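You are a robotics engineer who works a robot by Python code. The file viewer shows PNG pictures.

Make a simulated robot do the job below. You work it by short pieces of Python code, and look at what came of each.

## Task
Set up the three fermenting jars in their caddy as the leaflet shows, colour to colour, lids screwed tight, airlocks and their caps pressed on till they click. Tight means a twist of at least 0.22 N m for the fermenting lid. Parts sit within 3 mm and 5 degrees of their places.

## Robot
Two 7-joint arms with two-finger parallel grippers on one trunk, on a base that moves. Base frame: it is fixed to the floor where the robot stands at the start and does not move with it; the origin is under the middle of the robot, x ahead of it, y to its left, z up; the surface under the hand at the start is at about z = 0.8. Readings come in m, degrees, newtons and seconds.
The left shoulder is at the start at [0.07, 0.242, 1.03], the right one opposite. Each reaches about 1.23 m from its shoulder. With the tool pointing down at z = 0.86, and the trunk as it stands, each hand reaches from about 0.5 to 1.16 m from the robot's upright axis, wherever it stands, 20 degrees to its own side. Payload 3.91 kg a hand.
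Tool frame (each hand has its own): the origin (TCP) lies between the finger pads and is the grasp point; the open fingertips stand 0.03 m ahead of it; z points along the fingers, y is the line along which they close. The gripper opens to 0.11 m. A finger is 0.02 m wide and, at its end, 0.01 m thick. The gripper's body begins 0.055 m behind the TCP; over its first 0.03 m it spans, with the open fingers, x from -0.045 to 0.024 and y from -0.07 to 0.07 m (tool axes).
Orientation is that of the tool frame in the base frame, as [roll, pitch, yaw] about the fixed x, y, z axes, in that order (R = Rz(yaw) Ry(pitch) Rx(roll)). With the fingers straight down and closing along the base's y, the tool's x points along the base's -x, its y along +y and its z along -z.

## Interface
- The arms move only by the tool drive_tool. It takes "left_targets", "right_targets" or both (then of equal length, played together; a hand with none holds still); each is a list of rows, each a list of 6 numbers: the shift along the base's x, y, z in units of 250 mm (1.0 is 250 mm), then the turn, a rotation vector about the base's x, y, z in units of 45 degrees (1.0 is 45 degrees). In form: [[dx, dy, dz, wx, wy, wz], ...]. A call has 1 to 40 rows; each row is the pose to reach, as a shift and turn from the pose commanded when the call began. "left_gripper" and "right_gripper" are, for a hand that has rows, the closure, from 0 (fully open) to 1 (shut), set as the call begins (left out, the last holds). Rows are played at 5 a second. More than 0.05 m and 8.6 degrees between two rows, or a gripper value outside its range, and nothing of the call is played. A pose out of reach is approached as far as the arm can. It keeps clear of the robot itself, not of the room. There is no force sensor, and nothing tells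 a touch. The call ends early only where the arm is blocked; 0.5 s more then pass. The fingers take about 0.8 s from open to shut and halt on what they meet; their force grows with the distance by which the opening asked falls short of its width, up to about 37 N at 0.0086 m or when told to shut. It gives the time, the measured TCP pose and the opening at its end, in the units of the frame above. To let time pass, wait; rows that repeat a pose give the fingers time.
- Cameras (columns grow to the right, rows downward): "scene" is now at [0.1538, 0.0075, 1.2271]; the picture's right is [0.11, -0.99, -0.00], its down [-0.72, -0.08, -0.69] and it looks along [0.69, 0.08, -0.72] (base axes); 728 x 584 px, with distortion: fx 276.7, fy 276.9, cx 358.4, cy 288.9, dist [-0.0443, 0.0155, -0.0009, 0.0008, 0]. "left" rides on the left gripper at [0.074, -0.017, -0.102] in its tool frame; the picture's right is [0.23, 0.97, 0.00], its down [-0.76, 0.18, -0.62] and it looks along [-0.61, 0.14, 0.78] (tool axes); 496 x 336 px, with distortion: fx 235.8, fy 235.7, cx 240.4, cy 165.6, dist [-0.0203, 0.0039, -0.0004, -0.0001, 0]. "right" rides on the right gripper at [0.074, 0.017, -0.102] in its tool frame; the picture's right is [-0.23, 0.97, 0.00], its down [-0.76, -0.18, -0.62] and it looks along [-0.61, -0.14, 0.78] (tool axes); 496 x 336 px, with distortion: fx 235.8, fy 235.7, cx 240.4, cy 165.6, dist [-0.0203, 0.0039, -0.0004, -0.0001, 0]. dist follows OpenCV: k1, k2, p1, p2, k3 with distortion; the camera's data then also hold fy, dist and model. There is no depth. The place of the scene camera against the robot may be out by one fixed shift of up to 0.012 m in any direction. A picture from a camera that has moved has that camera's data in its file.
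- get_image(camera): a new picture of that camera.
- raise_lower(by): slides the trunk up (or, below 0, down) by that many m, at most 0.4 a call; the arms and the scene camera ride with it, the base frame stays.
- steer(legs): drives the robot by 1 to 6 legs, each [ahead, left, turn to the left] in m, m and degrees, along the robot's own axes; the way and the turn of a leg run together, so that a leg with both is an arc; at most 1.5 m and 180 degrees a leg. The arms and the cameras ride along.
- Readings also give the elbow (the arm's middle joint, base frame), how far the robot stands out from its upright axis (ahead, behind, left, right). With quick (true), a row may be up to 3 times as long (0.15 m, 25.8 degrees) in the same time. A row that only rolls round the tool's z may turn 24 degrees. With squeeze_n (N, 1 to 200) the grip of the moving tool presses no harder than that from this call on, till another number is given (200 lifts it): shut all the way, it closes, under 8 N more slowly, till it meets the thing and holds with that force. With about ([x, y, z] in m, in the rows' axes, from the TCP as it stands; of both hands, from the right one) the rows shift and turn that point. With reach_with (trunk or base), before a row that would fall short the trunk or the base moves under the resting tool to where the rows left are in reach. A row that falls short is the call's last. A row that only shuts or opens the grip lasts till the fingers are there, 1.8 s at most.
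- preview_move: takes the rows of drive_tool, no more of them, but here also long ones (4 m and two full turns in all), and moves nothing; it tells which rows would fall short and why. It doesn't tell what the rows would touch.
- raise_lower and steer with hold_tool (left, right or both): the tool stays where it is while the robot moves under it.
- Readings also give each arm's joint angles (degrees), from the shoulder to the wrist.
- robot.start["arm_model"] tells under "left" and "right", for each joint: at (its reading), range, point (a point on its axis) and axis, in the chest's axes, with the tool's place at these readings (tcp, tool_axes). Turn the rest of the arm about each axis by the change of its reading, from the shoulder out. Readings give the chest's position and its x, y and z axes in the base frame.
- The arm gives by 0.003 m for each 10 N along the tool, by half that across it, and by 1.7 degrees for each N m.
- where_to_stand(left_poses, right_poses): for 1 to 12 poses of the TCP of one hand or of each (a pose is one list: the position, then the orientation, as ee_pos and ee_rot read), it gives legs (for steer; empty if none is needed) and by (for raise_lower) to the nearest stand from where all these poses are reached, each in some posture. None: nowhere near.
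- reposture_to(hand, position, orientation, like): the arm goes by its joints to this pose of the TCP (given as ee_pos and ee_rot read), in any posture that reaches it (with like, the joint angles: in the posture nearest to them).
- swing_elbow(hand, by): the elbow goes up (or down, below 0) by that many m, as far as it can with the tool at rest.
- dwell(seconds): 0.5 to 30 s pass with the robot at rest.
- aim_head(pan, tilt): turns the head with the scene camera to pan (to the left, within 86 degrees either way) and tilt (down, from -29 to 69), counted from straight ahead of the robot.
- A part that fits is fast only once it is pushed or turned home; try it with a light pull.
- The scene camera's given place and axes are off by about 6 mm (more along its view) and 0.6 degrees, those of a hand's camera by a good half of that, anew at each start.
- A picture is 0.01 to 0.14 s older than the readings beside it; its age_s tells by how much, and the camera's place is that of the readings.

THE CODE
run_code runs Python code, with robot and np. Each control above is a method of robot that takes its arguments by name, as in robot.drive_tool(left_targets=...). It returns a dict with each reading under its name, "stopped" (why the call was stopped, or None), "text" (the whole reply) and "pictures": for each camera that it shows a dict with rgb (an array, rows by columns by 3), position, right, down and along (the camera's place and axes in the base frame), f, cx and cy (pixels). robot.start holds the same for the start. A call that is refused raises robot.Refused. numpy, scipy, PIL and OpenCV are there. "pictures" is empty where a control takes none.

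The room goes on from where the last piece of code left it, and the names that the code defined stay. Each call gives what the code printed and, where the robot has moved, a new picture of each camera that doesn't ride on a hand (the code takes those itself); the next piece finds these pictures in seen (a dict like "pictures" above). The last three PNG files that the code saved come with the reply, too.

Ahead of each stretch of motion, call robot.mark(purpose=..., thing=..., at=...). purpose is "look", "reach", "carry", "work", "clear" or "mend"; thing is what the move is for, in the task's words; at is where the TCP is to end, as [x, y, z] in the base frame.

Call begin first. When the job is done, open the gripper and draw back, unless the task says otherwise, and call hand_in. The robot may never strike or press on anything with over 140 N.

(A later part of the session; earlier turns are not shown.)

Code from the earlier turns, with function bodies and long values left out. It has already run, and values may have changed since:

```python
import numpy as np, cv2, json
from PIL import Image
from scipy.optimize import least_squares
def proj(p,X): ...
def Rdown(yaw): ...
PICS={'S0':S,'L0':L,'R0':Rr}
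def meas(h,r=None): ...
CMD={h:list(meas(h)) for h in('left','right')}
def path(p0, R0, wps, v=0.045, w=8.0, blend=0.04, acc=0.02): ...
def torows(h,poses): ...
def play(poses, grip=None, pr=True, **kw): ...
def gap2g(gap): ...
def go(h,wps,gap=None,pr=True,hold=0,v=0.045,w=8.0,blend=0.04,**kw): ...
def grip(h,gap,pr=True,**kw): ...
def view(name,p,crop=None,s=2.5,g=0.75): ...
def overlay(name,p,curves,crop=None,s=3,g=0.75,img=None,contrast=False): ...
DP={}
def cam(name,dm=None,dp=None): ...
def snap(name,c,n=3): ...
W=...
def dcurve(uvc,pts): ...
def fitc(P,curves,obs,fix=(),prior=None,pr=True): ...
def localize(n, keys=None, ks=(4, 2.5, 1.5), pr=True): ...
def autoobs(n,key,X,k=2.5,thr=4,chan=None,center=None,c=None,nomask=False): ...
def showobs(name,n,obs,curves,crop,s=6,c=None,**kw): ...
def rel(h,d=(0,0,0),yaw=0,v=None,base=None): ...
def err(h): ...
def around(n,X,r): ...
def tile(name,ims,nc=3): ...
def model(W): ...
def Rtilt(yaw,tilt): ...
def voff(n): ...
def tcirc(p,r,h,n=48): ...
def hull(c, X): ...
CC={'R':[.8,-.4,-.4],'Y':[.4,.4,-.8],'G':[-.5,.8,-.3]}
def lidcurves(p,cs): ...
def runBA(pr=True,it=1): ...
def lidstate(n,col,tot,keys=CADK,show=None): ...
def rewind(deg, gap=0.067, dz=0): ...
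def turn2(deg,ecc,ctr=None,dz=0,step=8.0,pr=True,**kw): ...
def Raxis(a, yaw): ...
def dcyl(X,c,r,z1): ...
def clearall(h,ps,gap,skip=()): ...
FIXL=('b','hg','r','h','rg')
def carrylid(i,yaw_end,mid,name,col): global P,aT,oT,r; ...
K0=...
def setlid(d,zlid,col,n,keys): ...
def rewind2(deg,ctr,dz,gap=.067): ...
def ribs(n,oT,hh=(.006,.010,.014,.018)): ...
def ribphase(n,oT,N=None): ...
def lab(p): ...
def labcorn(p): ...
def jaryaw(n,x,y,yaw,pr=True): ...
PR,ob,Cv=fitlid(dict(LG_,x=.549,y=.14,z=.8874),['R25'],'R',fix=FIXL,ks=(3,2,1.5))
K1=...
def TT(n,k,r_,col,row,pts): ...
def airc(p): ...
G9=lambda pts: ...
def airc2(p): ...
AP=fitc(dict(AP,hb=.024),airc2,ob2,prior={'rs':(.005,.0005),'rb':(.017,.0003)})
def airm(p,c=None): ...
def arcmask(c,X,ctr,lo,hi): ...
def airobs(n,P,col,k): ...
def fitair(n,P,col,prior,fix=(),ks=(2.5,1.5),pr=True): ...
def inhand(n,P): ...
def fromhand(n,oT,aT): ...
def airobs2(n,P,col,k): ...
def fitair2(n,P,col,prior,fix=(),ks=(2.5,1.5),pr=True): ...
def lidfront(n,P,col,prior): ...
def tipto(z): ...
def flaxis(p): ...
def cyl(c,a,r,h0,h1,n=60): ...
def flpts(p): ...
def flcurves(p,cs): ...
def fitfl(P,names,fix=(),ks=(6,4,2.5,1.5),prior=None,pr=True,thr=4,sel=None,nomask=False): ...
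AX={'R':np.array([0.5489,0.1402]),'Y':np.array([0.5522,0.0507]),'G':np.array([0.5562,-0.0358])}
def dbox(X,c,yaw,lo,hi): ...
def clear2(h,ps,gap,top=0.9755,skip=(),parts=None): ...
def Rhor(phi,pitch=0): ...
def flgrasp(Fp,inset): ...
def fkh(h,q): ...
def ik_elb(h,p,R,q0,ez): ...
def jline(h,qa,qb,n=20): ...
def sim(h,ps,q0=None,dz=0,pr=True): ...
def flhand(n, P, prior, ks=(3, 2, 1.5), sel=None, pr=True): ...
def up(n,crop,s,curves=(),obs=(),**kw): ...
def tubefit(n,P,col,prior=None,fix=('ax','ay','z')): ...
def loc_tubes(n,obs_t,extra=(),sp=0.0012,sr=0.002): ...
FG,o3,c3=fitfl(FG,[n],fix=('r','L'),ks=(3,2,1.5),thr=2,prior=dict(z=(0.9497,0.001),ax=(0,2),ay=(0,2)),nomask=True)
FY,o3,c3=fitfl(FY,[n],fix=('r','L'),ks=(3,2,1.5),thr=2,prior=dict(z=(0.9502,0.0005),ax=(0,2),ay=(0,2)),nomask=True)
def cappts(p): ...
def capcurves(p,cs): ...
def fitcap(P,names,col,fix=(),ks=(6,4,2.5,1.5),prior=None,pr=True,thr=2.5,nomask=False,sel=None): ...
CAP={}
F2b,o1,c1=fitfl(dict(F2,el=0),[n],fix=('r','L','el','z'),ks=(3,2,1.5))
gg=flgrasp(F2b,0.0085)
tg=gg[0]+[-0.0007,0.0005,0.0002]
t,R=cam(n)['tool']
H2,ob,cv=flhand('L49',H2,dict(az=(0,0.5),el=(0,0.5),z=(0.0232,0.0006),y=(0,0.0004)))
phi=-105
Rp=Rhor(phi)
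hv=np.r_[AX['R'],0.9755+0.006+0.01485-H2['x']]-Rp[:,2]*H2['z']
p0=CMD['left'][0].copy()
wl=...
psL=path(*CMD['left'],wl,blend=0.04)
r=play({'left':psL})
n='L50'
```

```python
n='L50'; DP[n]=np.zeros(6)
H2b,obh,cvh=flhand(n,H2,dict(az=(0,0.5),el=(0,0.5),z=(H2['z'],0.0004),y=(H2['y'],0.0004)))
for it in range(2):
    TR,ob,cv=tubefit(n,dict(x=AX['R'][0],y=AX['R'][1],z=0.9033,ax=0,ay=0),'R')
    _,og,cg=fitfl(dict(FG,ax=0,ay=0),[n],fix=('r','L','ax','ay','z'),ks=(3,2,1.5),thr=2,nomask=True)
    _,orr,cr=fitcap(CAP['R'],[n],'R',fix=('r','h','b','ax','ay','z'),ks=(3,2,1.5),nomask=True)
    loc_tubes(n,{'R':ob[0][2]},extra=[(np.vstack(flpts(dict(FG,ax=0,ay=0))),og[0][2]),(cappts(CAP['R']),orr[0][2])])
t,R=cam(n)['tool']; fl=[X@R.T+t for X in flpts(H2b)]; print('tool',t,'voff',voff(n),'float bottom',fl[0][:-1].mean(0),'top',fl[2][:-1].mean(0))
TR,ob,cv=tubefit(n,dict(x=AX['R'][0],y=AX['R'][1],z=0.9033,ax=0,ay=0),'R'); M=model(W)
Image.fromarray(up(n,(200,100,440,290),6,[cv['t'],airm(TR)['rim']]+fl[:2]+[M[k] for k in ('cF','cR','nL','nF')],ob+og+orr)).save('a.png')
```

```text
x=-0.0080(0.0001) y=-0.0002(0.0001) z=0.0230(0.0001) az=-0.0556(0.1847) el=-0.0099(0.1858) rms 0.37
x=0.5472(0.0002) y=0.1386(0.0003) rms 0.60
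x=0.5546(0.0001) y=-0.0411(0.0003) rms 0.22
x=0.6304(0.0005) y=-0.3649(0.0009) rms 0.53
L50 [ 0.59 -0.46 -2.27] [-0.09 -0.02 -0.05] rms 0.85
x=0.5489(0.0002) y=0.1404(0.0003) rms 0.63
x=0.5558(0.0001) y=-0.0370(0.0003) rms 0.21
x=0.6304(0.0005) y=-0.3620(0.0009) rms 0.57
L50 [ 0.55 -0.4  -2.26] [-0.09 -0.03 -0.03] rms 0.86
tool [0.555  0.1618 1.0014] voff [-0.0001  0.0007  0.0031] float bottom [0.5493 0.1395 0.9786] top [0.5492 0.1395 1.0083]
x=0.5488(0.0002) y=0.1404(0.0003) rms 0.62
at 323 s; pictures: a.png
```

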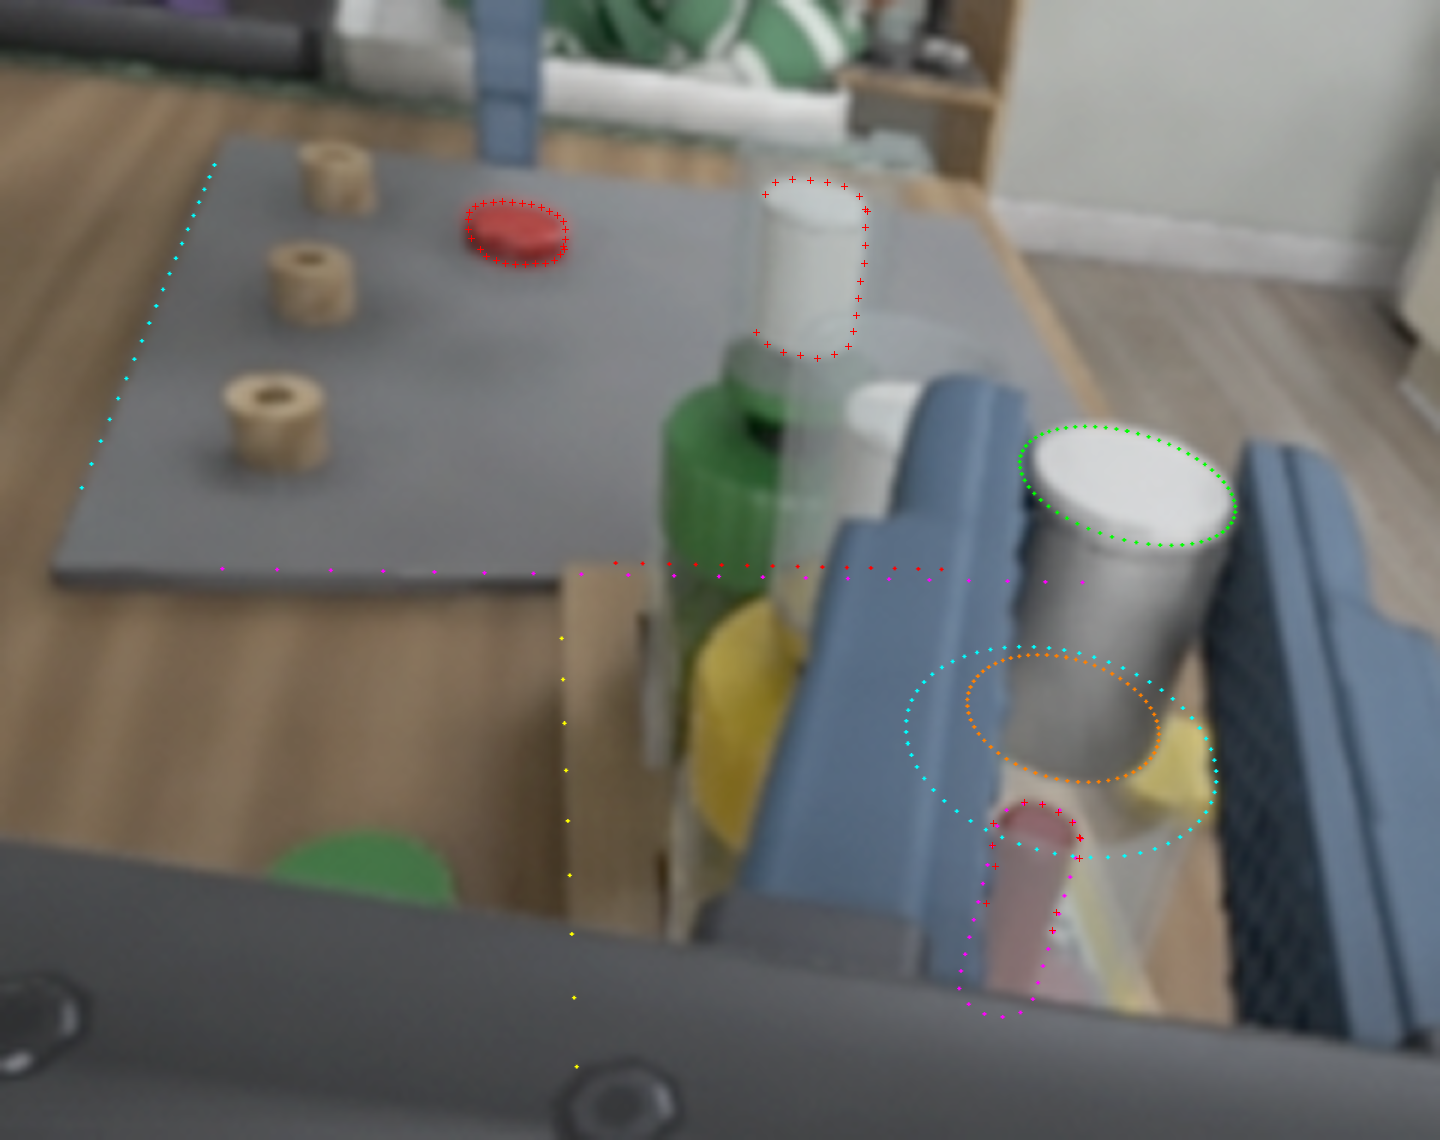

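```python
r=go('left',[rel('left',(-0.0005,0.0007,-0.0148),v=0.008)])
n='L51'; snap(n,'left'); DP[n]=DP['L50'].copy()
for it in range(2):
    _,og,cg=fitfl(dict(FG,ax=0,ay=0),[n],fix=('r','L','ax','ay','z'),ks=(3,2,1.5),thr=2,nomask=True)
    _,orr,cr=fitcap(CAP['R'],[n],'R',fix=('r','h','b','ax','ay','z'),ks=(3,2,1.5),nomask=True)
    _,oy,cy=fitfl(dict(FY,ax=0,ay=0),[n],fix=('r','L','ax','ay','z'),ks=(3,2,1.5),thr=2,nomask=True)
    def f(d):
        c=cam(n,dp=d); r=[dcurve(proj(c,hull(c,X)),pts)/0.6 for X,pts in [(np.vstack(flpts(dict(FG,ax=0,ay=0))),og[0][2]),(cappts(CAP['R']),orr[0][2])]]
        return np.r_[np.concatenate(r),(d-DP['L50'])/np.r_[[.0005]*3,[.001]*3]]
    DP[n]=least_squares(f,DP[n],x_scale='jac',loss='soft_l1').x
t,R=cam(n)['tool']; fl=[X@R.T+t for X in flpts(H2b)]; print('tool',t,'voff',voff(n),'float bottom',fl[0][:-1].mean(0))
TR0=dict(x=AX['R'][0],y=AX['R'][1],z=0.9033,ax=0,ay=0)
Image.fromarray(up(n,(210,100,340,290),6,[airm(TR0)['rim'],airm(TR0)['tc'],tcirc(TR0,AP['rt'],0.04)]+fl[:2],og)).save('a.png')
```

```text
left n 2 t 324.2 pos [0.5543 0.1641 0.9902] err mm [-0.1  0.9  0.4] deg [ 0.14 -0.26  0.3 ] gap 0.0203 
   q [81.8, 76.4, -96.7, 97.7, -2.7, 82.9, -105.1] elb [0.1319, 0.4906, 1.1226] out [0.785, 0.27, 0.841, 0.628]
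NOTE ["left joints allow a turn about the tool's z of: [70.0, -290.0]"]
x=0.5561(0.0002) y=-0.0371(0.0004) rms 0.39
x=0.6317(0.0005) y=-0.3632(0.0009) rms 0.56
x=0.5504(0.0002) y=0.0493(0.0003) rms 0.44
x=0.5558(0.0001) y=-0.0368(0.0004) rms 0.36
x=0.6311(0.0005) y=-0.3631(0.0009) rms 0.56
x=0.5502(0.0002) y=0.0498(0.0003) rms 0.47
tool [0.554  0.1638 0.9876] voff [ 0.0004 -0.0006  0.0022] float bottom [0.5484 0.1415 0.9647]
at 324 s; pictures: scene, a.png
```

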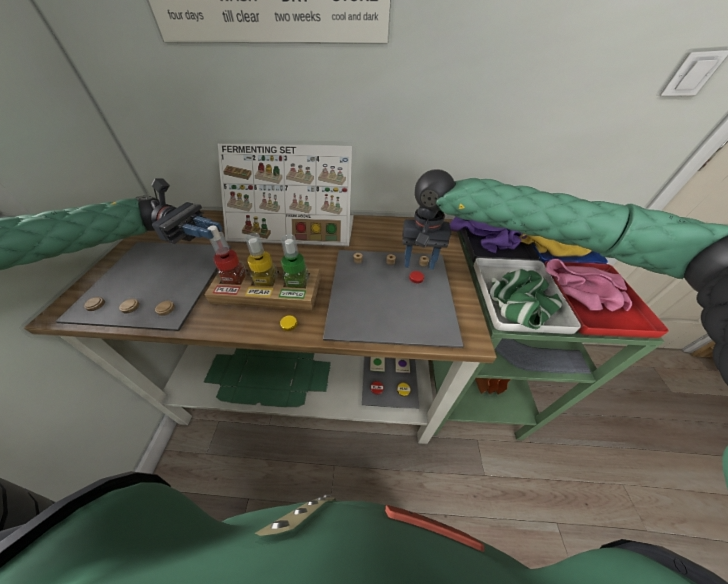

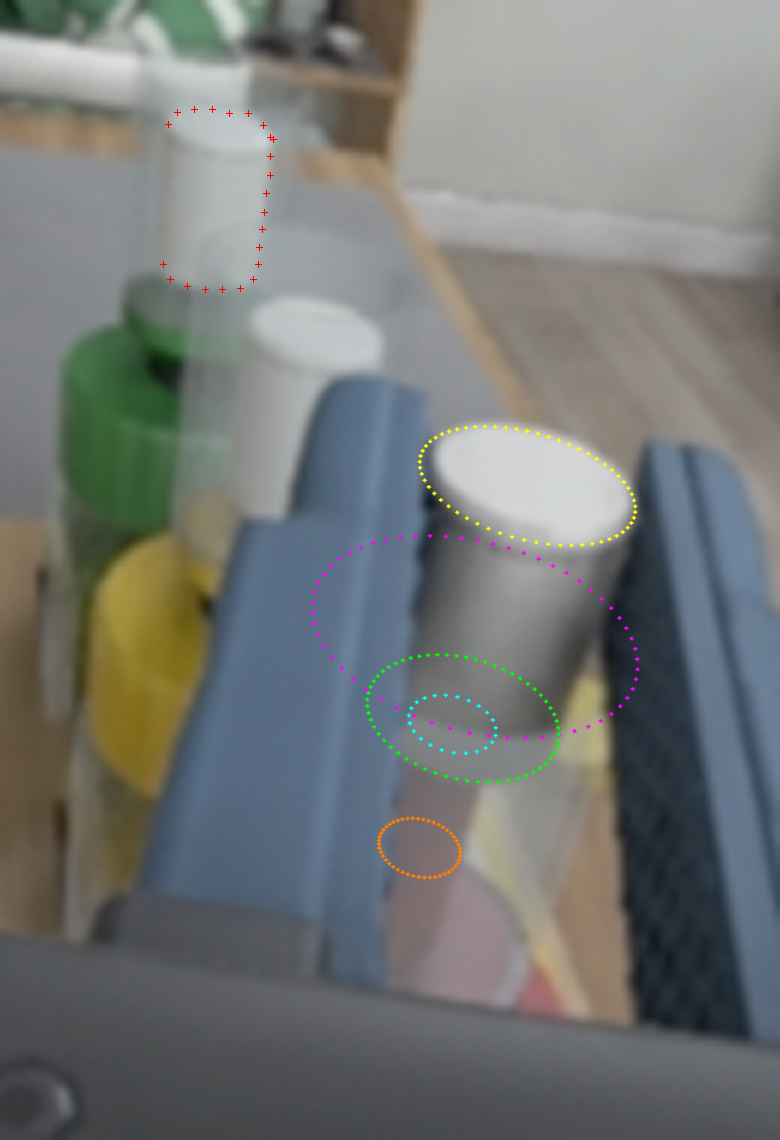

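```python
r=play({'left':[rel('left',(0.0003,-0.0008,-0.0006))]},pr=False); print(err('left'),meas('left')[0])
r=grip('left',0.028,pr=False); print(err('left'),meas('left')[0])
n='L52'; snap(n,'left'); DP[n]=DP['L51'].copy()
for it in range(2):
    _,og,cg=fitfl(dict(FG,ax=0,ay=0),[n],fix=('r','L','ax','ay','z'),ks=(3,2,1.5),thr=2,nomask=True,pr=False)
    _,orr,cr=fitcap(CAP['R'],[n],'R',fix=('r','h','b','ax','ay','z'),ks=(3,2,1.5),nomask=True,pr=False)
    DP[n]=least_squares(f,DP[n],x_scale='jac',loss='soft_l1').x
FR=dict(x=AX['R'][0],y=AX['R'][1],z=0.9502,ax=0,ay=0,r=0.0105,L=0.0297)
FR,o3,c3=fitfl(FR,[n],fix=('r','L'),ks=(3,2,1.5),thr=2,prior=dict(z=(0.9502,0.0004),ax=(0,2),ay=(0,2)),nomask=True)
Image.fromarray(up(n,(210,100,340,290),6,[airm(TR0)['rim'],airm(TR0)['cb'],c3[n]],o3)).save('a.png')
```

```text
NOTE ["left joints allow a turn about the tool's z of: [70.0, -290.0]"]
[-1.5731  0.6081  0.5349] [0.5531 0.163  0.9897]
NOTE ["left joints allow a turn about the tool's z of: [70.0, -290.0]"]
[-1.1731  0.6081  0.6349] [0.5535 0.163  0.9898]
x=0.5486(0.0001) y=0.1403(0.0002) z=0.9501(0.0002) ax=-1.3774(0.8918) ay=-2.3849(0.5947) rms 0.47
at 325 s; pictures: scene, a.png
```

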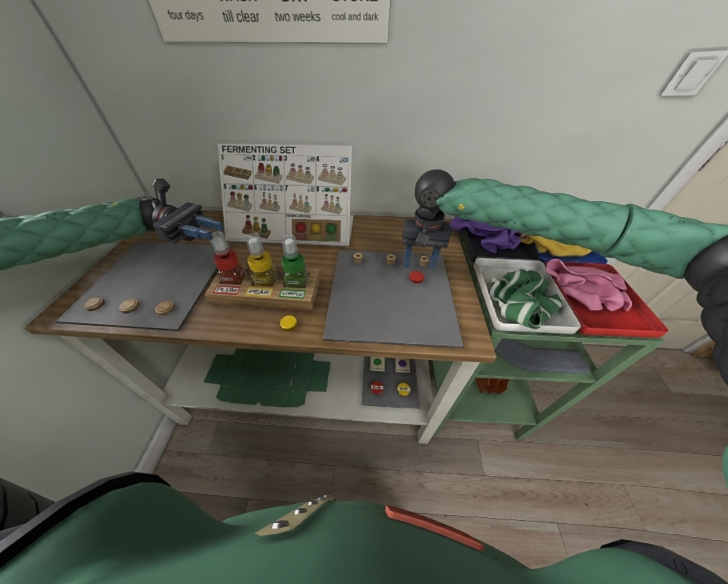

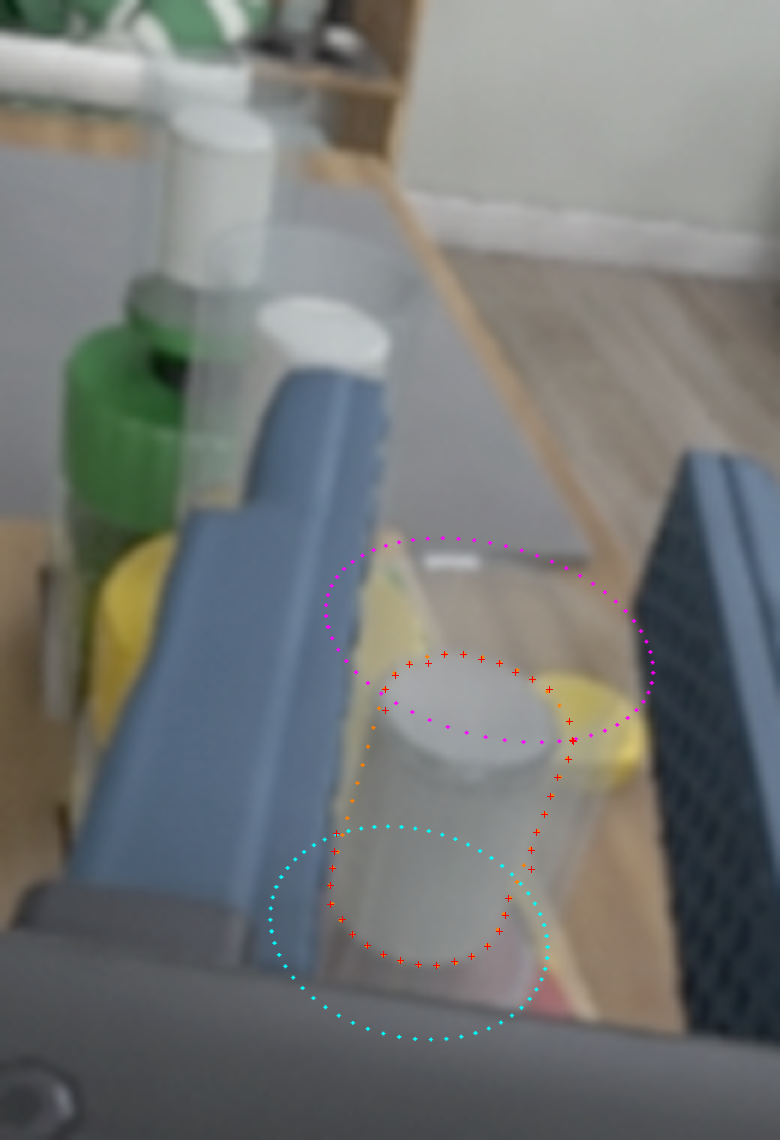

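```python
n='R71'; localize(n,['nF','nL','nR'])
CR,ob,cv=fitcap(CAP['R'],[n],'R',fix=('r','h','b','ax','ay'),ks=(3,2,1.5),prior=dict(z=(0.8075,0.0003))); print(voff(n))
tgR=np.array([CR['x'],CR['y'],0.8073+0.002+0.03])+voff(n)*[0.7,0.7,0.7]
psR=path(*CMD['right'],[(tgR,None,0.012)])
p0,R0=CMD['left']; park=p0+[0,0,0.02]-R0[:,2]*0.145
psL=path(p0,R0,[(p0+[0,0,0.018]-R0[:,2]*0.015,None),(park,None)],blend=0.015); sim('left',psL); print(park)
robot.mark(purpose='reach',thing='red airlock cap',at=list(tgR))
r=play({'left':psL,'right':psR},{'left':0.0,'right':gap2g(0.052)})
n='R72'; snap(n,'right'); localize(n,['nF','nL','nR'])
CR2,ob,cv=fitcap(CR,[n],'R',fix=('r','h','b','ax','ay'),ks=(3,2,1.5),prior=dict(z=(0.8075,0.0003)),nomask=True); print(inhand(n,CR2))
showobs('a.png',n,ob,[cv[n]],(170,130,330,260),6)
snap('L53','left'); Image.fromarray(up('L53',(0,0,496,336),2.2)).save('b.png')
```

```text
R71 edges 23 rms 0.15 dp [-0.39 -0.46 -0.17] [0.   0.04 0.01] tool (array([ 0.6306, -0.3641,  0.8851]), array([-179.9763,   -0.1748,  179.9176]))
x=0.6303(0.0001) y=-0.3640(0.0000) z=0.8075(0.0001) rms 0.20
[-0.0006  0.0005 -0.0001]
  n 6 q end [  83.   75.  -96.   80.   -2.  100. -103.] qmin [  82.   75.  -97.   80.   -2.   84. -104.] qmax [  83.   77.  -96.   97.   -2.  100. -103.] 
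  maxdq [1. 1. 0. 5. 0. 4. 1.] elb end [0.143 0.495 1.126] min z 1.124 max y 0.499 err 0.0002
[0.5922 0.3025 1.0092]
left n 6 t 328.4 pos [0.5923 0.3034 1.0098] err mm [0.1 0.9 0.6] deg [-0.   0.   0.1] gap 0.1098 
   q [83.2, 75.1, -96.2, 80.0, -2.0, 99.6, -103.6] elb [0.1453, 0.4871, 1.1304] out [0.795, 0.27, 0.84, 0.625]
right n 6 t 328.4 pos [ 0.6296 -0.3633  0.838 ] err mm [-0.3  0.3 -1.2] deg [-0.1  0.2 -0.1] gap 0.0535 
   q [78.7, 38.5, -88.7, 107.3, -100.5, 86.9, -111.1] elb [0.4072, -0.8165, 1.0676] out [0.795, 0.27, 0.84, 0.625]
NOTE ["left joints allow a turn about the tool's z of: [70.0, -290.0]", "right joints allow a turn about the tool's z of: [290.0, -60.0]"]
R72 edges 9 rms 0.14 dp [ 0.02 -0.51  0.43] [-0.01  0.01  0.02] tool (array([ 0.6294, -0.3647,  0.8384]), array([-179.9073,   -0.2277,  179.9012]))
x=0.6296(0.0001) y=-0.3646(0.0000) z=0.8071(0.0001) rms 0.34
(array([-0.0003,  0.0002,  0.0313]), array([ 0.004 , -0.0016, -1.    ]))
at 328 s; pictures: scene, a.png, b.png
```

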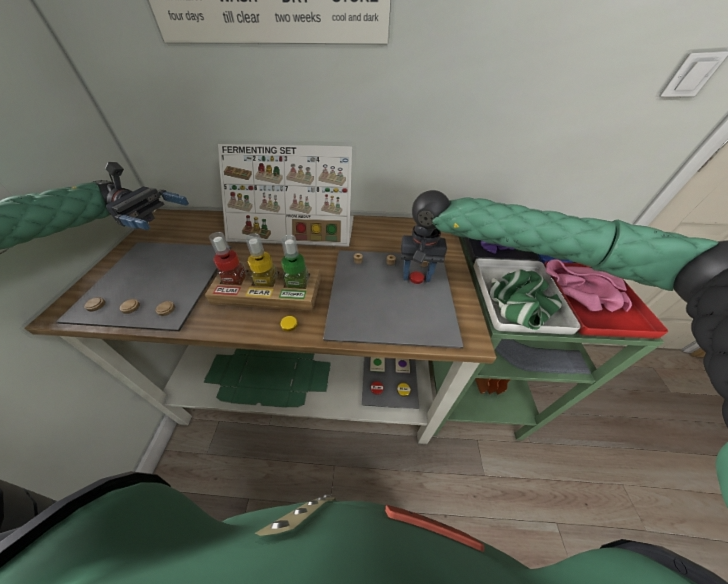

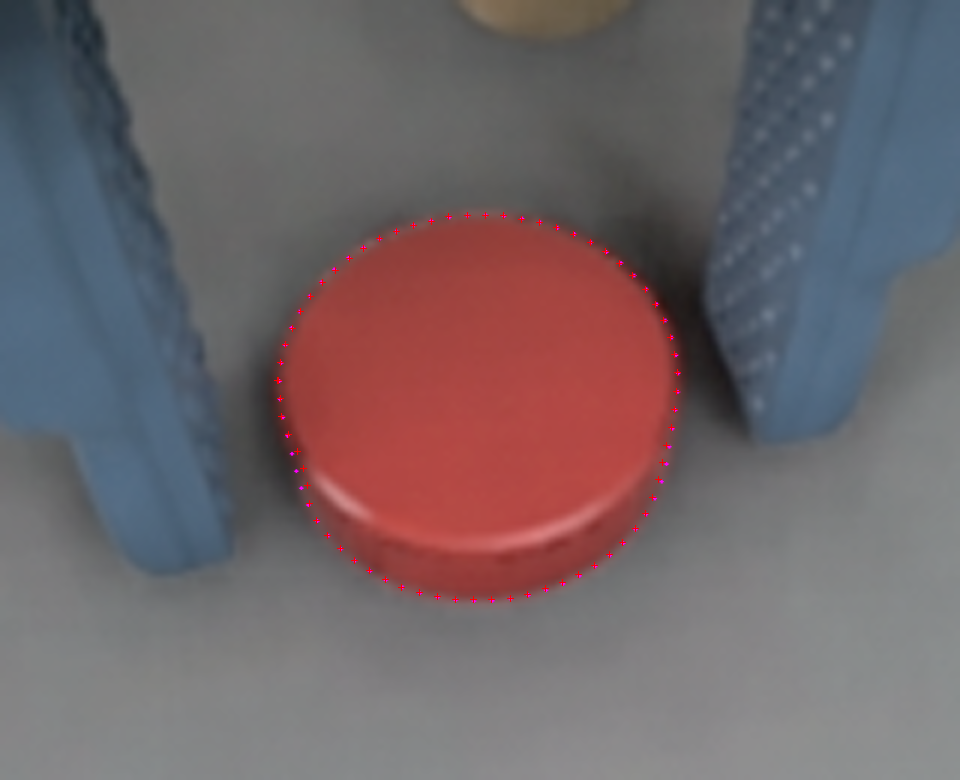

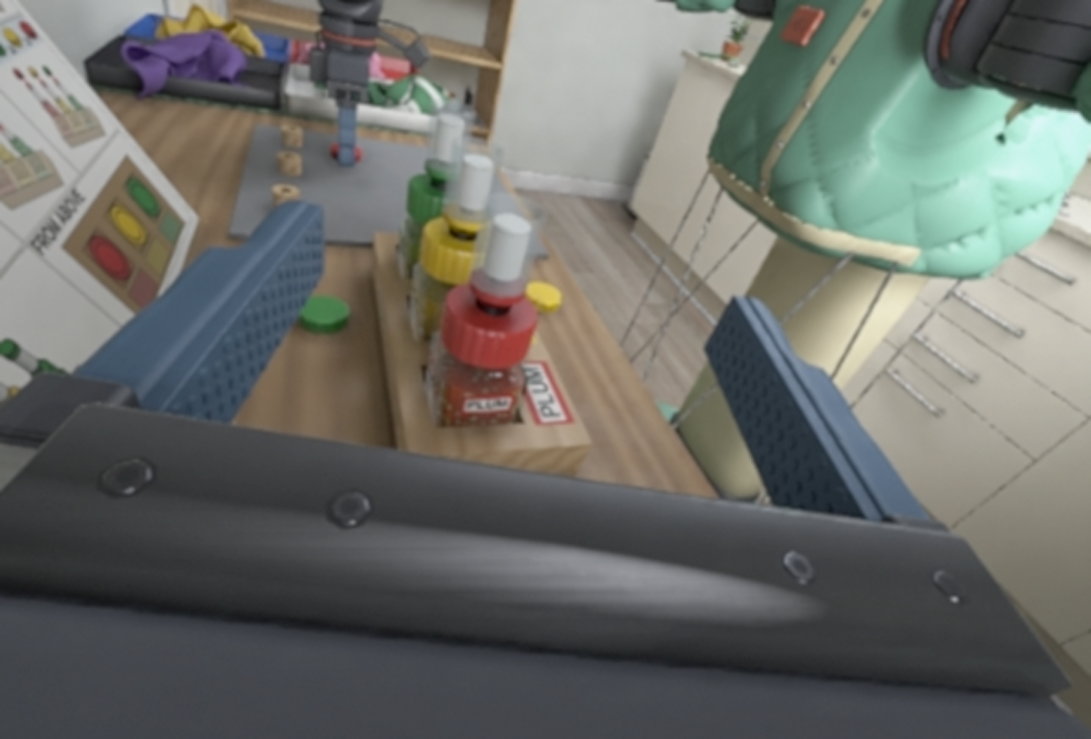

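```python
n='L53'; localize(n,['cF','cL','cN','l0F','l0N','l0L','l0R','nL','nF','p0L'])
cvs=[];obs=[]
for k,Fk in (('R',FR),('Y',FY),('G',FG)):
    Fk2,o3,c3=fitfl(dict(Fk,ax=0,ay=0),[n],fix=('r','L'),ks=(3,2,1.5),thr=2,prior=dict(z=(0.9502,0.0004),ax=(0,3),ay=(0,3)),nomask=True); cvs+=[c3[n],airm(dict(x=AX[k][0],y=AX[k][1],z=0.9033,ax=0,ay=0))['rim']]; obs+=o3
Image.fromarray(up(n,(230,150,320,300),7,cvs,obs)).save('b.png')
r=play({'right':[tuple(CMD['right'])]},{'right':1.0},squeeze_n=7)
assert 0.037<r['right_finger_gap']<0.042
n='R73'; snap(n,'right'); DP[n]=DP['R72'].copy()
CR3,ob,cv=fitcap(CR2,[n],'R',fix=('r','h','b'),ks=(3,2,1.5),prior=dict(z=(0.8073,0.0004),ax=(0,1),ay=(0,1)),nomask=True); oC,aC=inhand(n,CR3); print(oC,aC)
p0=CMD['right'][0].copy(); hv=np.r_[AX['R'],0.9755+0.005+oC[2]]+[-0.0008,0.0003,-0.0003]
wps=[(p0+[0,0,0.07],None),(np.array([0.60,-0.14,1.04]),Rdown(180)),(hv+[0,0,0.028],Rdown(180)),(hv,None,0.015)]
ps=path(*CMD['right'],wps,blend=0.04); dense=path(*CMD['right'],wps,blend=0.04,v=0.005); clear2('right',dense[5:],0.04)
X=np.array([a+R@[0,0,0.0313] for a,R in dense]); print([round(dcyl(X,AX[k],0.0172+0.02,0.9755),4) for k in 'GYR'])
robot.mark(purpose='carry',thing='red airlock cap',at=list(hv-[0,0,0.014]))
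r=play({'right':ps},{'right':1.0},squeeze_n=200)
snap('R74','right'); view('a.png',PICS['R74'],s=2.5)
```

```text
L53 edges 57 rms 0.37 dp [-0.18  0.57  0.04] [-0.05  0.03  0.01] tool (array([0.5921, 0.3033, 1.0099]), array([  0.7729, -89.9266,  74.2842]))
x=0.5464(0.0002) y=0.1365(0.0004) z=0.9503(0.0001) ax=-0.2200(0.8073) ay=0.3324(0.6100) rms 0.29
x=0.5482(0.0002) y=0.0448(0.0006) z=0.9502(0.0001) ax=-1.2293(0.9843) ay=-0.6054(0.7233) rms 0.32
x=0.5524(0.0005) y=-0.0441(0.0016) z=0.9502(0.0003) ax=-0.6513(1.9468) ay=4.6846(2.7526) rms 0.67
right n 1 t 330.5 pos [ 0.6298 -0.3633  0.8379] err mm [-0.1  0.3 -1.3] deg [-0.1  0.2 -0.1] gap 0.0399 
   q [78.6, 38.5, -88.7, 107.2, -100.5, 86.9, -111.1] elb [0.4072, -0.8165, 1.0676] out [0.795, 0.27, 0.84, 0.625]
NOTE ["right joints allow a turn about the tool's z of: [290.0, -60.0]"]
x=0.6303(0.0001) y=-0.3649(0.0000) z=0.8074(0.0001) ax=-0.2292(0.2640) ay=-0.2013(0.2486) rms 0.18
[-0.0007 -0.0001  0.031 ] [ 0.0074  0.0025 -1.    ]
   body [('airY', 90.7), ('airR', 91.5), ('airG', 112.1)]
   cam [('airR', 131.8), ('airG', 149.6), ('table', 150.9)]
   wrist [('airR', 128.0), ('airY', 142.5), ('airG', 156.5)]
   fing [('airR', 6.3), ('airY', 33.8), ('airG', 34.1)]
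[np.float64(0.0328), np.float64(0.0326), np.float64(0.0044)]
right n 17 t 334.9 pos [0.5483 0.1405 1.0105] err mm [ 0.2  0.  -0.7] deg [ 0.1 -0.  -0.1] gap 0.0392 
   q [90.8, -11.6, -84.8, 77.7, -90.8, 94.5, -90.8] elb [0.4911, -0.366, 1.1631] out [0.795, 0.27, 0.843, 0.315]
NOTE ["right joints allow a turn about the tool's z of: [260.0, -80.0]"]
at 335 s; pictures: scene, b.png, a.png
```

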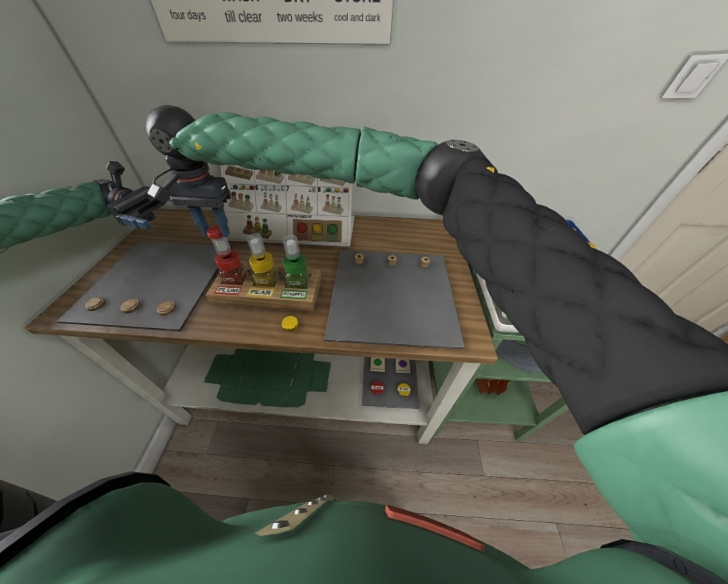

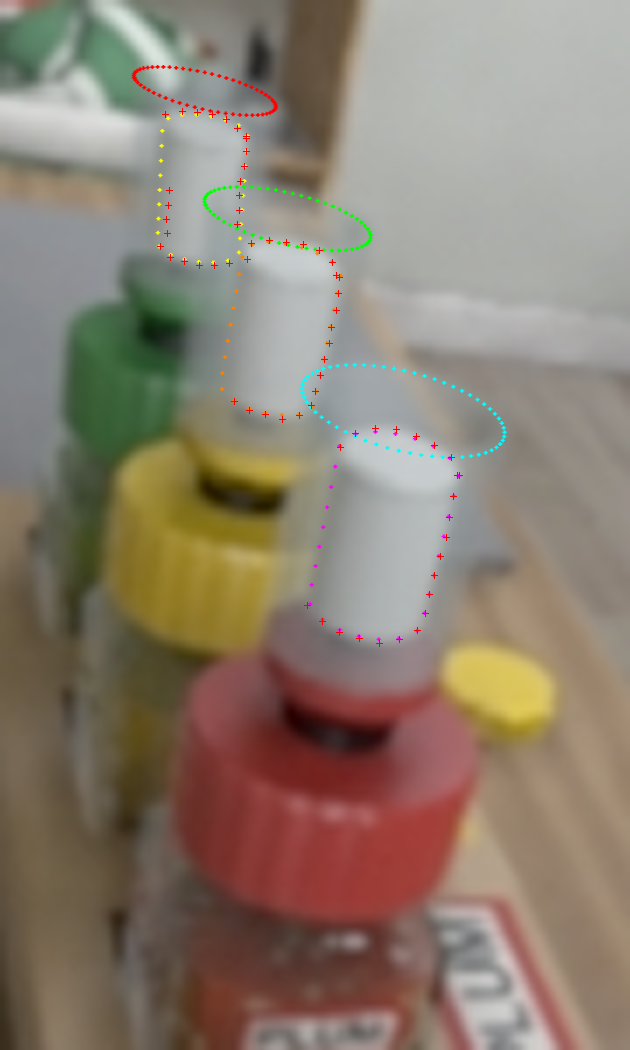

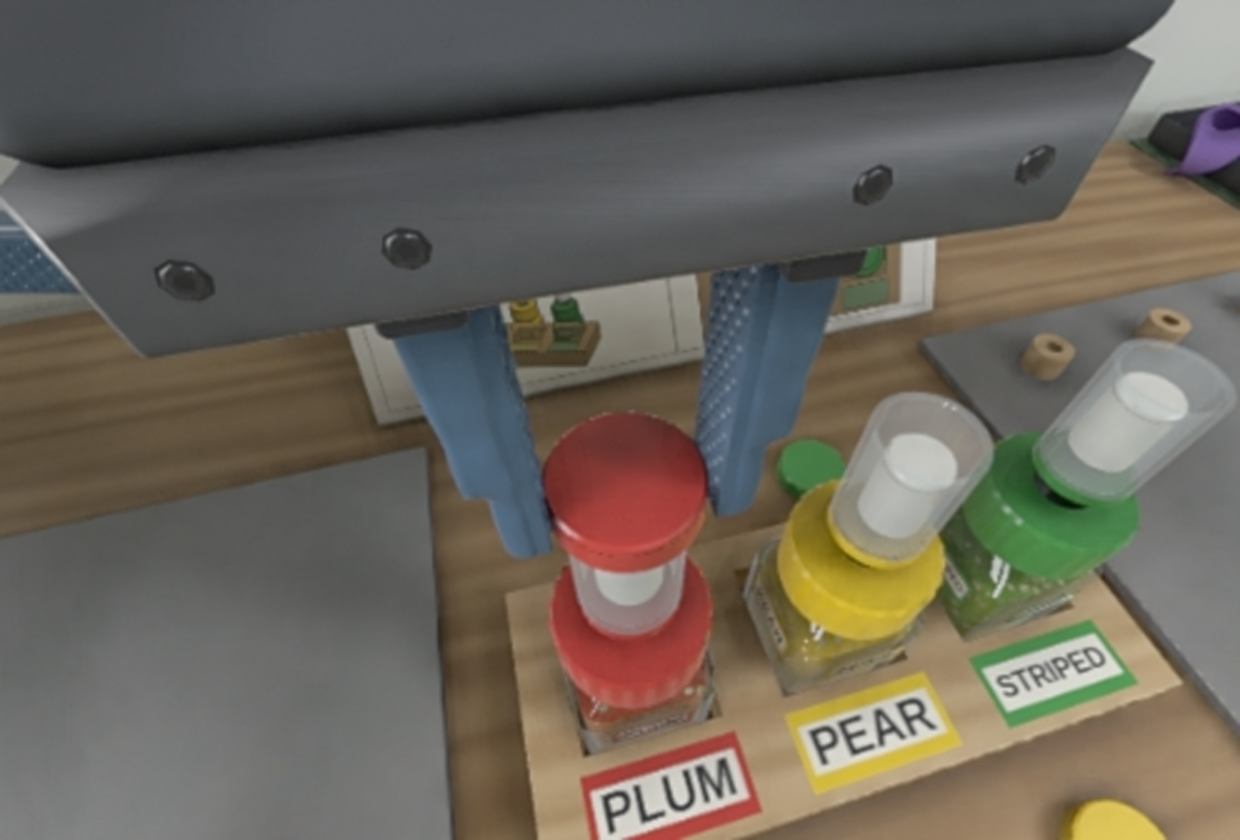

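```python
n='R74'; localize(n,K0+K1+['mF','mR'])
C1=dict(CR3,**fromhand(n,oC,aC))
C2,obc,cvc=fitcap(C1,[n],'R',fix=('r','h','b'),ks=(3,2,1.5),prior=dict(z=(C1['z'],0.0003),ax=(C1['ax'],.5),ay=(C1['ay'],.5)),nomask=True); print(C1['x'],C1['y'],inhand(n,C2))
def lidonly(n,P,col,prior):
    c=cam(n)
    for k in (3,2,1.5):
        cv=lambda p:{'s':lidcurves(p,{n:c})[n+'s']}; o=autoobs(n,'s',cv(P)['s'],k,3,CC[col],nomask=True)
        ctr=proj(c,np.array([P['x'],P['y'],P['z']+0.0254])); pts=o[2]; ob=[(n,'s',pts[pts[:,1]<ctr[1]+6])]
        P=fitc(P,cv,ob,fix=FIXL+('ax','ay'),prior=prior,pr=k==1.5)
    return P,ob,cv(P)
PR2,ob2,cv2_=lidonly(n,dict(PR,ax=0,ay=0),'R',dict(z=(0.8877,0.0002)))
def discfit(n,P,col):
    for k in (2.5,1.5):
        ob=[o for o in airobs2(n,P,col,k) if o[1]=='cb']; P=fitc(P,airm,ob,fix=('z','ax','ay'),pr=k==1.5)
    return P,ob
ARd,ob3=discfit(n,dict(x=AX['R'][0],y=AX['R'][1],z=0.9033,ax=0,ay=0),'R')
def airtop(n,k):
    P=dict(x=AX[k][0],y=AX[k][1],z=0.9033,ax=0,ay=0)
    for kk in (3,2,1.5):
        ob=[o for o in airobs2(n,P,k,kk) if o[1] in('cb','b','rim')]; P=fitc(P,airm,ob,fix=('ax','ay'),prior=dict(z=(0.9033,0.0003)),pr=kk==1.5)
    return P,ob
AYt,oby=airtop(n,'Y'); AGt,obg=airtop(n,'G')
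for Fk in (FY,FG): fitfl(dict(Fk,ax=0,ay=0),[n],fix=('r','L'),ks=(3,2,1.5),thr=2,prior=dict(z=(0.9502,0.0004),ax=(0,3),ay=(0,3)),nomask=True)
Fr0=dict(FR,x=AX['R'][0],y=AX['R'][1],z=0.9502,ax=0,ay=0)
showobs('a.png',n,obc+ob2+ob3,[cvc[n],cv2_['s'],airm(ARd)['cb'],airm(ARd)['rim'],flpts(Fr0)[0]],(205,155,300,295),7);
```

```text
R74 edges 213 rms 0.32 dp [-0.7   0.03  0.96] [ 0.09 -0.08  0.25] tool (array([0.5474, 0.1402, 1.011 ]), array([ 179.7922,    0.0746, -179.8799]))
x=0.5482(0.0001) y=0.1402(0.0001) z=0.9799(0.0001) ax=0.1451(0.2188) ay=-0.5052(0.2098) rms 0.44
0.5481334933065297 0.14019808718170526 (array([-0.0008, -0.0001,  0.0311]), array([ 0.0075,  0.0011, -1.    ]))
x=0.5478(0.0001) y=0.1405(0.0001) z=0.8877(0.0001) rms 0.42
x=0.5483(0.0001) y=0.1404(0.0001) rms 0.19
x=0.5516(0.0001) y=0.0503(0.0001) z=0.9033(0.0001) rms 0.20
x=0.5552(0.0001) y=-0.0361(0.0001) z=0.9033(0.0001) rms 0.30
x=0.5506(0.0001) y=0.0494(0.0001) z=0.9502(0.0001) ax=0.0509(0.4422) ay=-0.2219(0.3801) rms 0.28
x=0.5566(0.0001) y=-0.0383(0.0002) z=0.9503(0.0001) ax=0.5081(0.6731) ay=-0.1612(0.4055) rms 0.26
at 335 s; pictures: a.png
```

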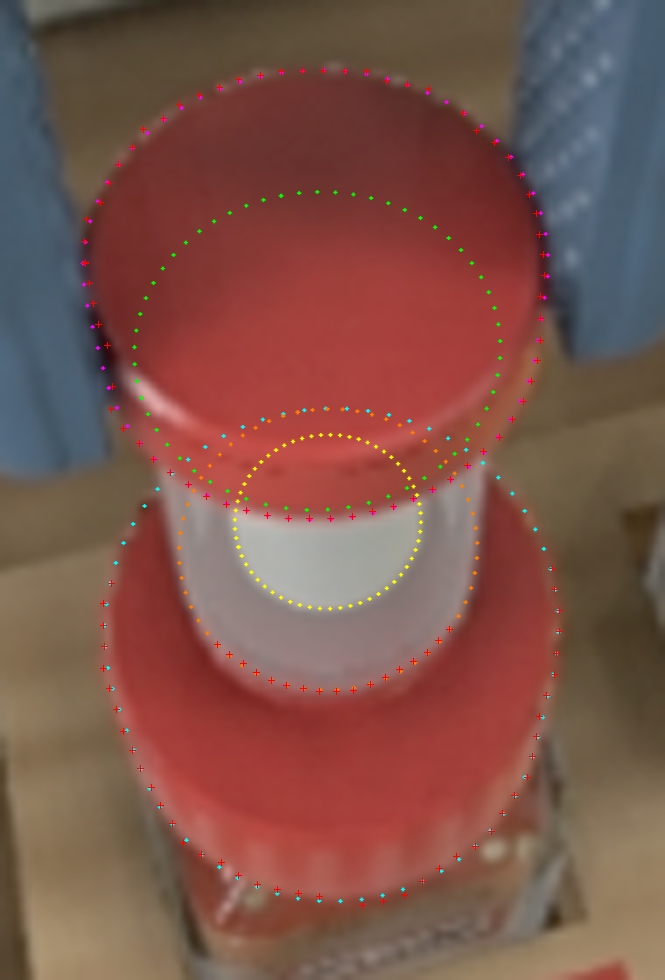

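```python
ims=[]
for n,k,Fk in (('R68','G',FG),('R69','G',FG),('R70','G',FG),('R74','G',FG),('R74','Y',FY)):
    print(n,k)
    A_,oa=airtop(n,k)
    Ff,of,cf=fitfl(dict(Fk,x=A_['x'],y=A_['y'],ax=0,ay=0),[n],fix=('r','L','ax','ay'),ks=(3,2,1.5),thr=2,prior=dict(z=(0.9502,0.0002)),nomask=True)
    print('   offset mm',np.round([(Ff['x']-A_['x'])*1e3,(Ff['y']-A_['y'])*1e3],1))
    F0=dict(Ff,x=A_['x'],y=A_['y'],z=0.9502)
    ims.append(showobs(None,n,of+oa,[hull(cam(n),np.vstack(flpts(F0))),airm(A_)['rim'],airm(A_)['cb']],around(n,np.r_[AX[k],0.953],45),6))
tile('a.png',ims,3)
```

```text
R68 G
x=0.5557(0.0001) y=-0.0364(0.0001) z=0.9033(0.0001) rms 0.21
x=0.5569(0.0001) y=-0.0377(0.0001) z=0.9502(0.0001) rms 0.27
   offset mm [ 1.2 -1.3]
R69 G
x=0.5556(0.0001) y=-0.0365(0.0001) z=0.9033(0.0001) rms 0.19
x=0.5568(0.0001) y=-0.0378(0.0001) z=0.9502(0.0001) rms 0.29
   offset mm [ 1.1 -1.3]
R70 G
x=0.5558(0.0001) y=-0.0365(0.0001) z=0.9033(0.0001) rms 0.15
x=0.5570(0.0001) y=-0.0379(0.0001) z=0.9502(0.0001) rms 0.20
   offset mm [ 1.2 -1.4]
R74 G
x=0.5552(0.0001) y=-0.0361(0.0001) z=0.9033(0.0001) rms 0.30
x=0.5566(0.0001) y=-0.0384(0.0001) z=0.9502(0.0001) rms 0.28
   offset mm [ 1.4 -2.2]
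R74 Y
x=0.5516(0.0001) y=0.0503(0.0001) z=0.9033(0.0001) rms 0.20
x=0.5506(0.0001) y=0.0494(0.0001) z=0.9502(0.0001) rms 0.29
   offset mm [-1.  -0.9]
at 335 s; pictures: a.png
```

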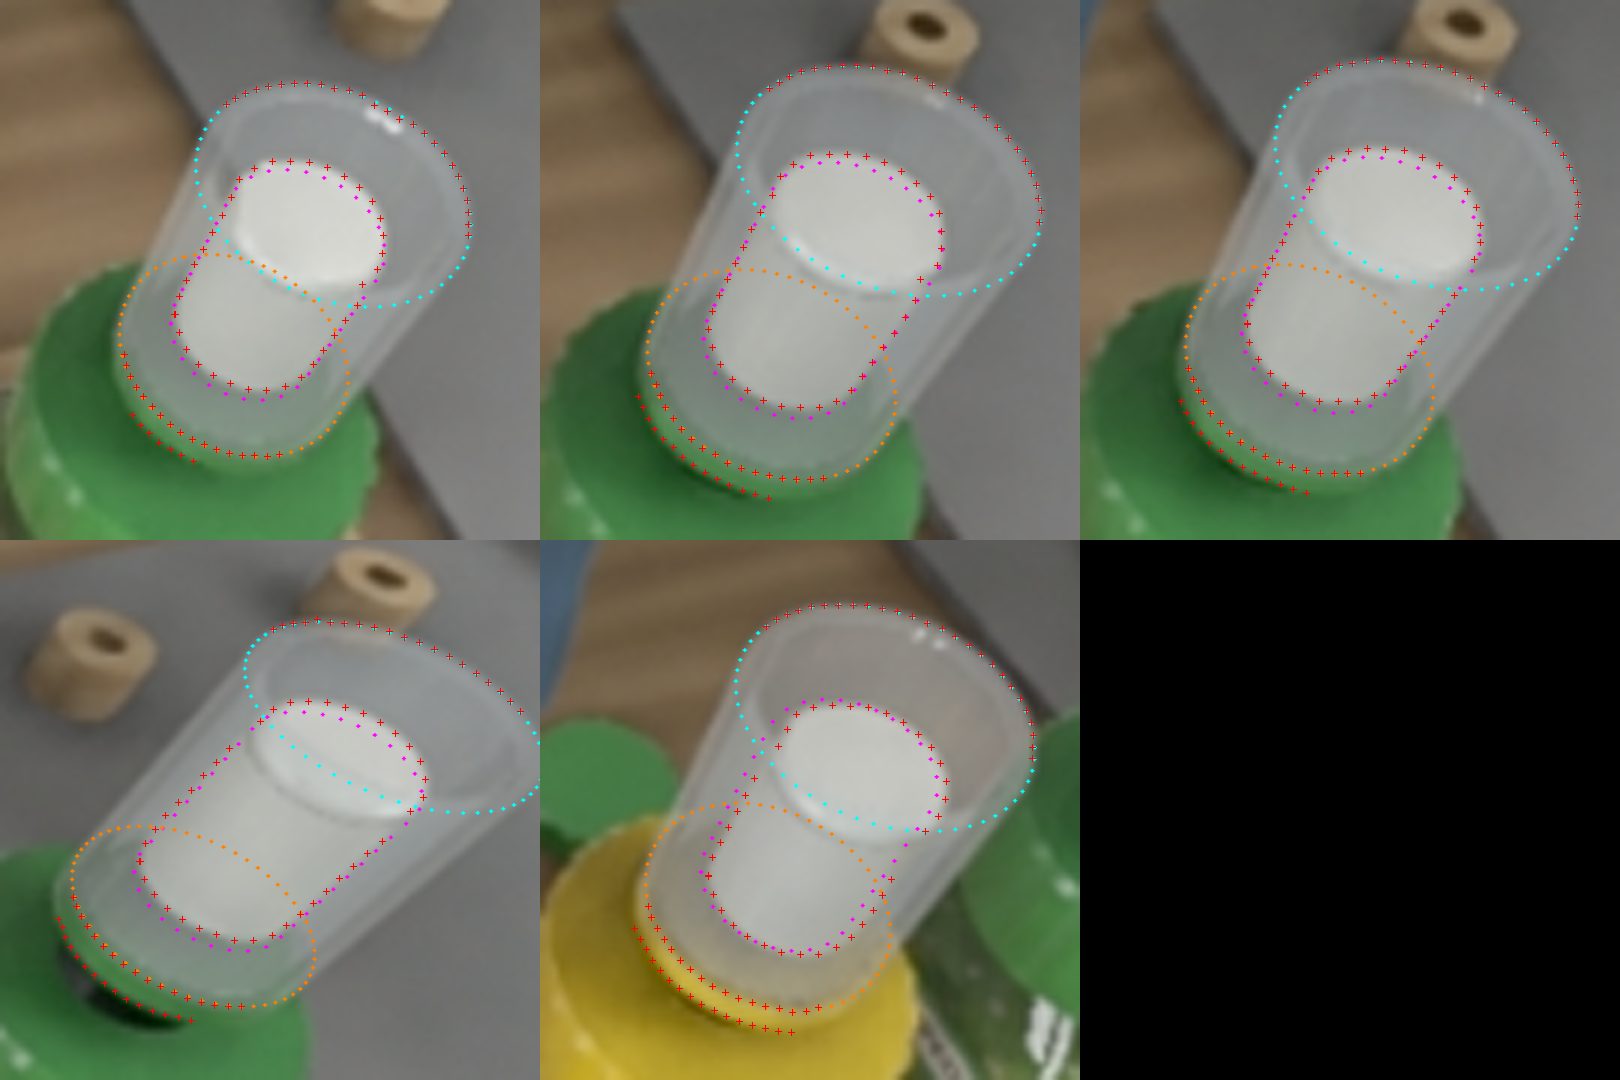

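```python
oC,aC=inhand('R74',C2)
d=np.array([0.0,0.0002]); z0=C2['z']; b=CMD['right'][0].copy()
robot.mark(purpose='work',thing='red airlock cap',at=[0.5483,0.1404,0.9965])
z=0.9715; r=go('right',[tipto(z)+(0.006,)],pr=False); e=err('right'); print(z,np.round(e,1),round(z+e[2]/1e3,4))
if e[2]<2.5:
    for z in (0.965,0.958):
        r=go('right',[tipto(z)+(0.006,)],pr=False); e=err('right'); print(z,np.round(e,1),round(z+e[2]/1e3,4))
n='R75'; snap(n,'right'); localize(n,K0+K1+['mF','mR']); C1=dict(C2,**fromhand(n,oC,aC)); print(C1)
snap('L54','left')
tile('a.png',[overlay(None,cam(n),[cappts(C1)[:72]],(205,155,300,295),6),up('L54',(225,160,305,280),7)],2)
```

```text
NOTE ["right joints allow a turn about the tool's z of: [260.0, -80.0]"]
0.9715 [ 0.4 -0.9  0.9] 0.9724
NOTE ["right joints allow a turn about the tool's z of: [260.0, -80.0]"]
0.965 [-0.2 -0.2  0.8] 0.9658
NOTE ["right joints allow a turn about the tool's z of: [260.0, -80.0]"]
0.958 [ 1.  -0.7  8.1] 0.9661
R75 edges 216 rms 0.32 dp [-0.9  -0.03  0.69] [ 0.07 -0.12  0.18] tool (array([0.5475, 0.1403, 0.9974]), array([ 179.6271,    0.1021, -179.8426]))
{'x': np.float64(0.5483387218310238), 'y': np.float64(0.1403407094043535), 'z': np.float64(0.96633064548228), 'ax': np.float64(0.3106230044861671), 'ay': np.float64(-0.532124606877593), 'r': 0.02, 'h': 0.012, 'b': 0.001}
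at 337 s; pictures: scene, a.png
```

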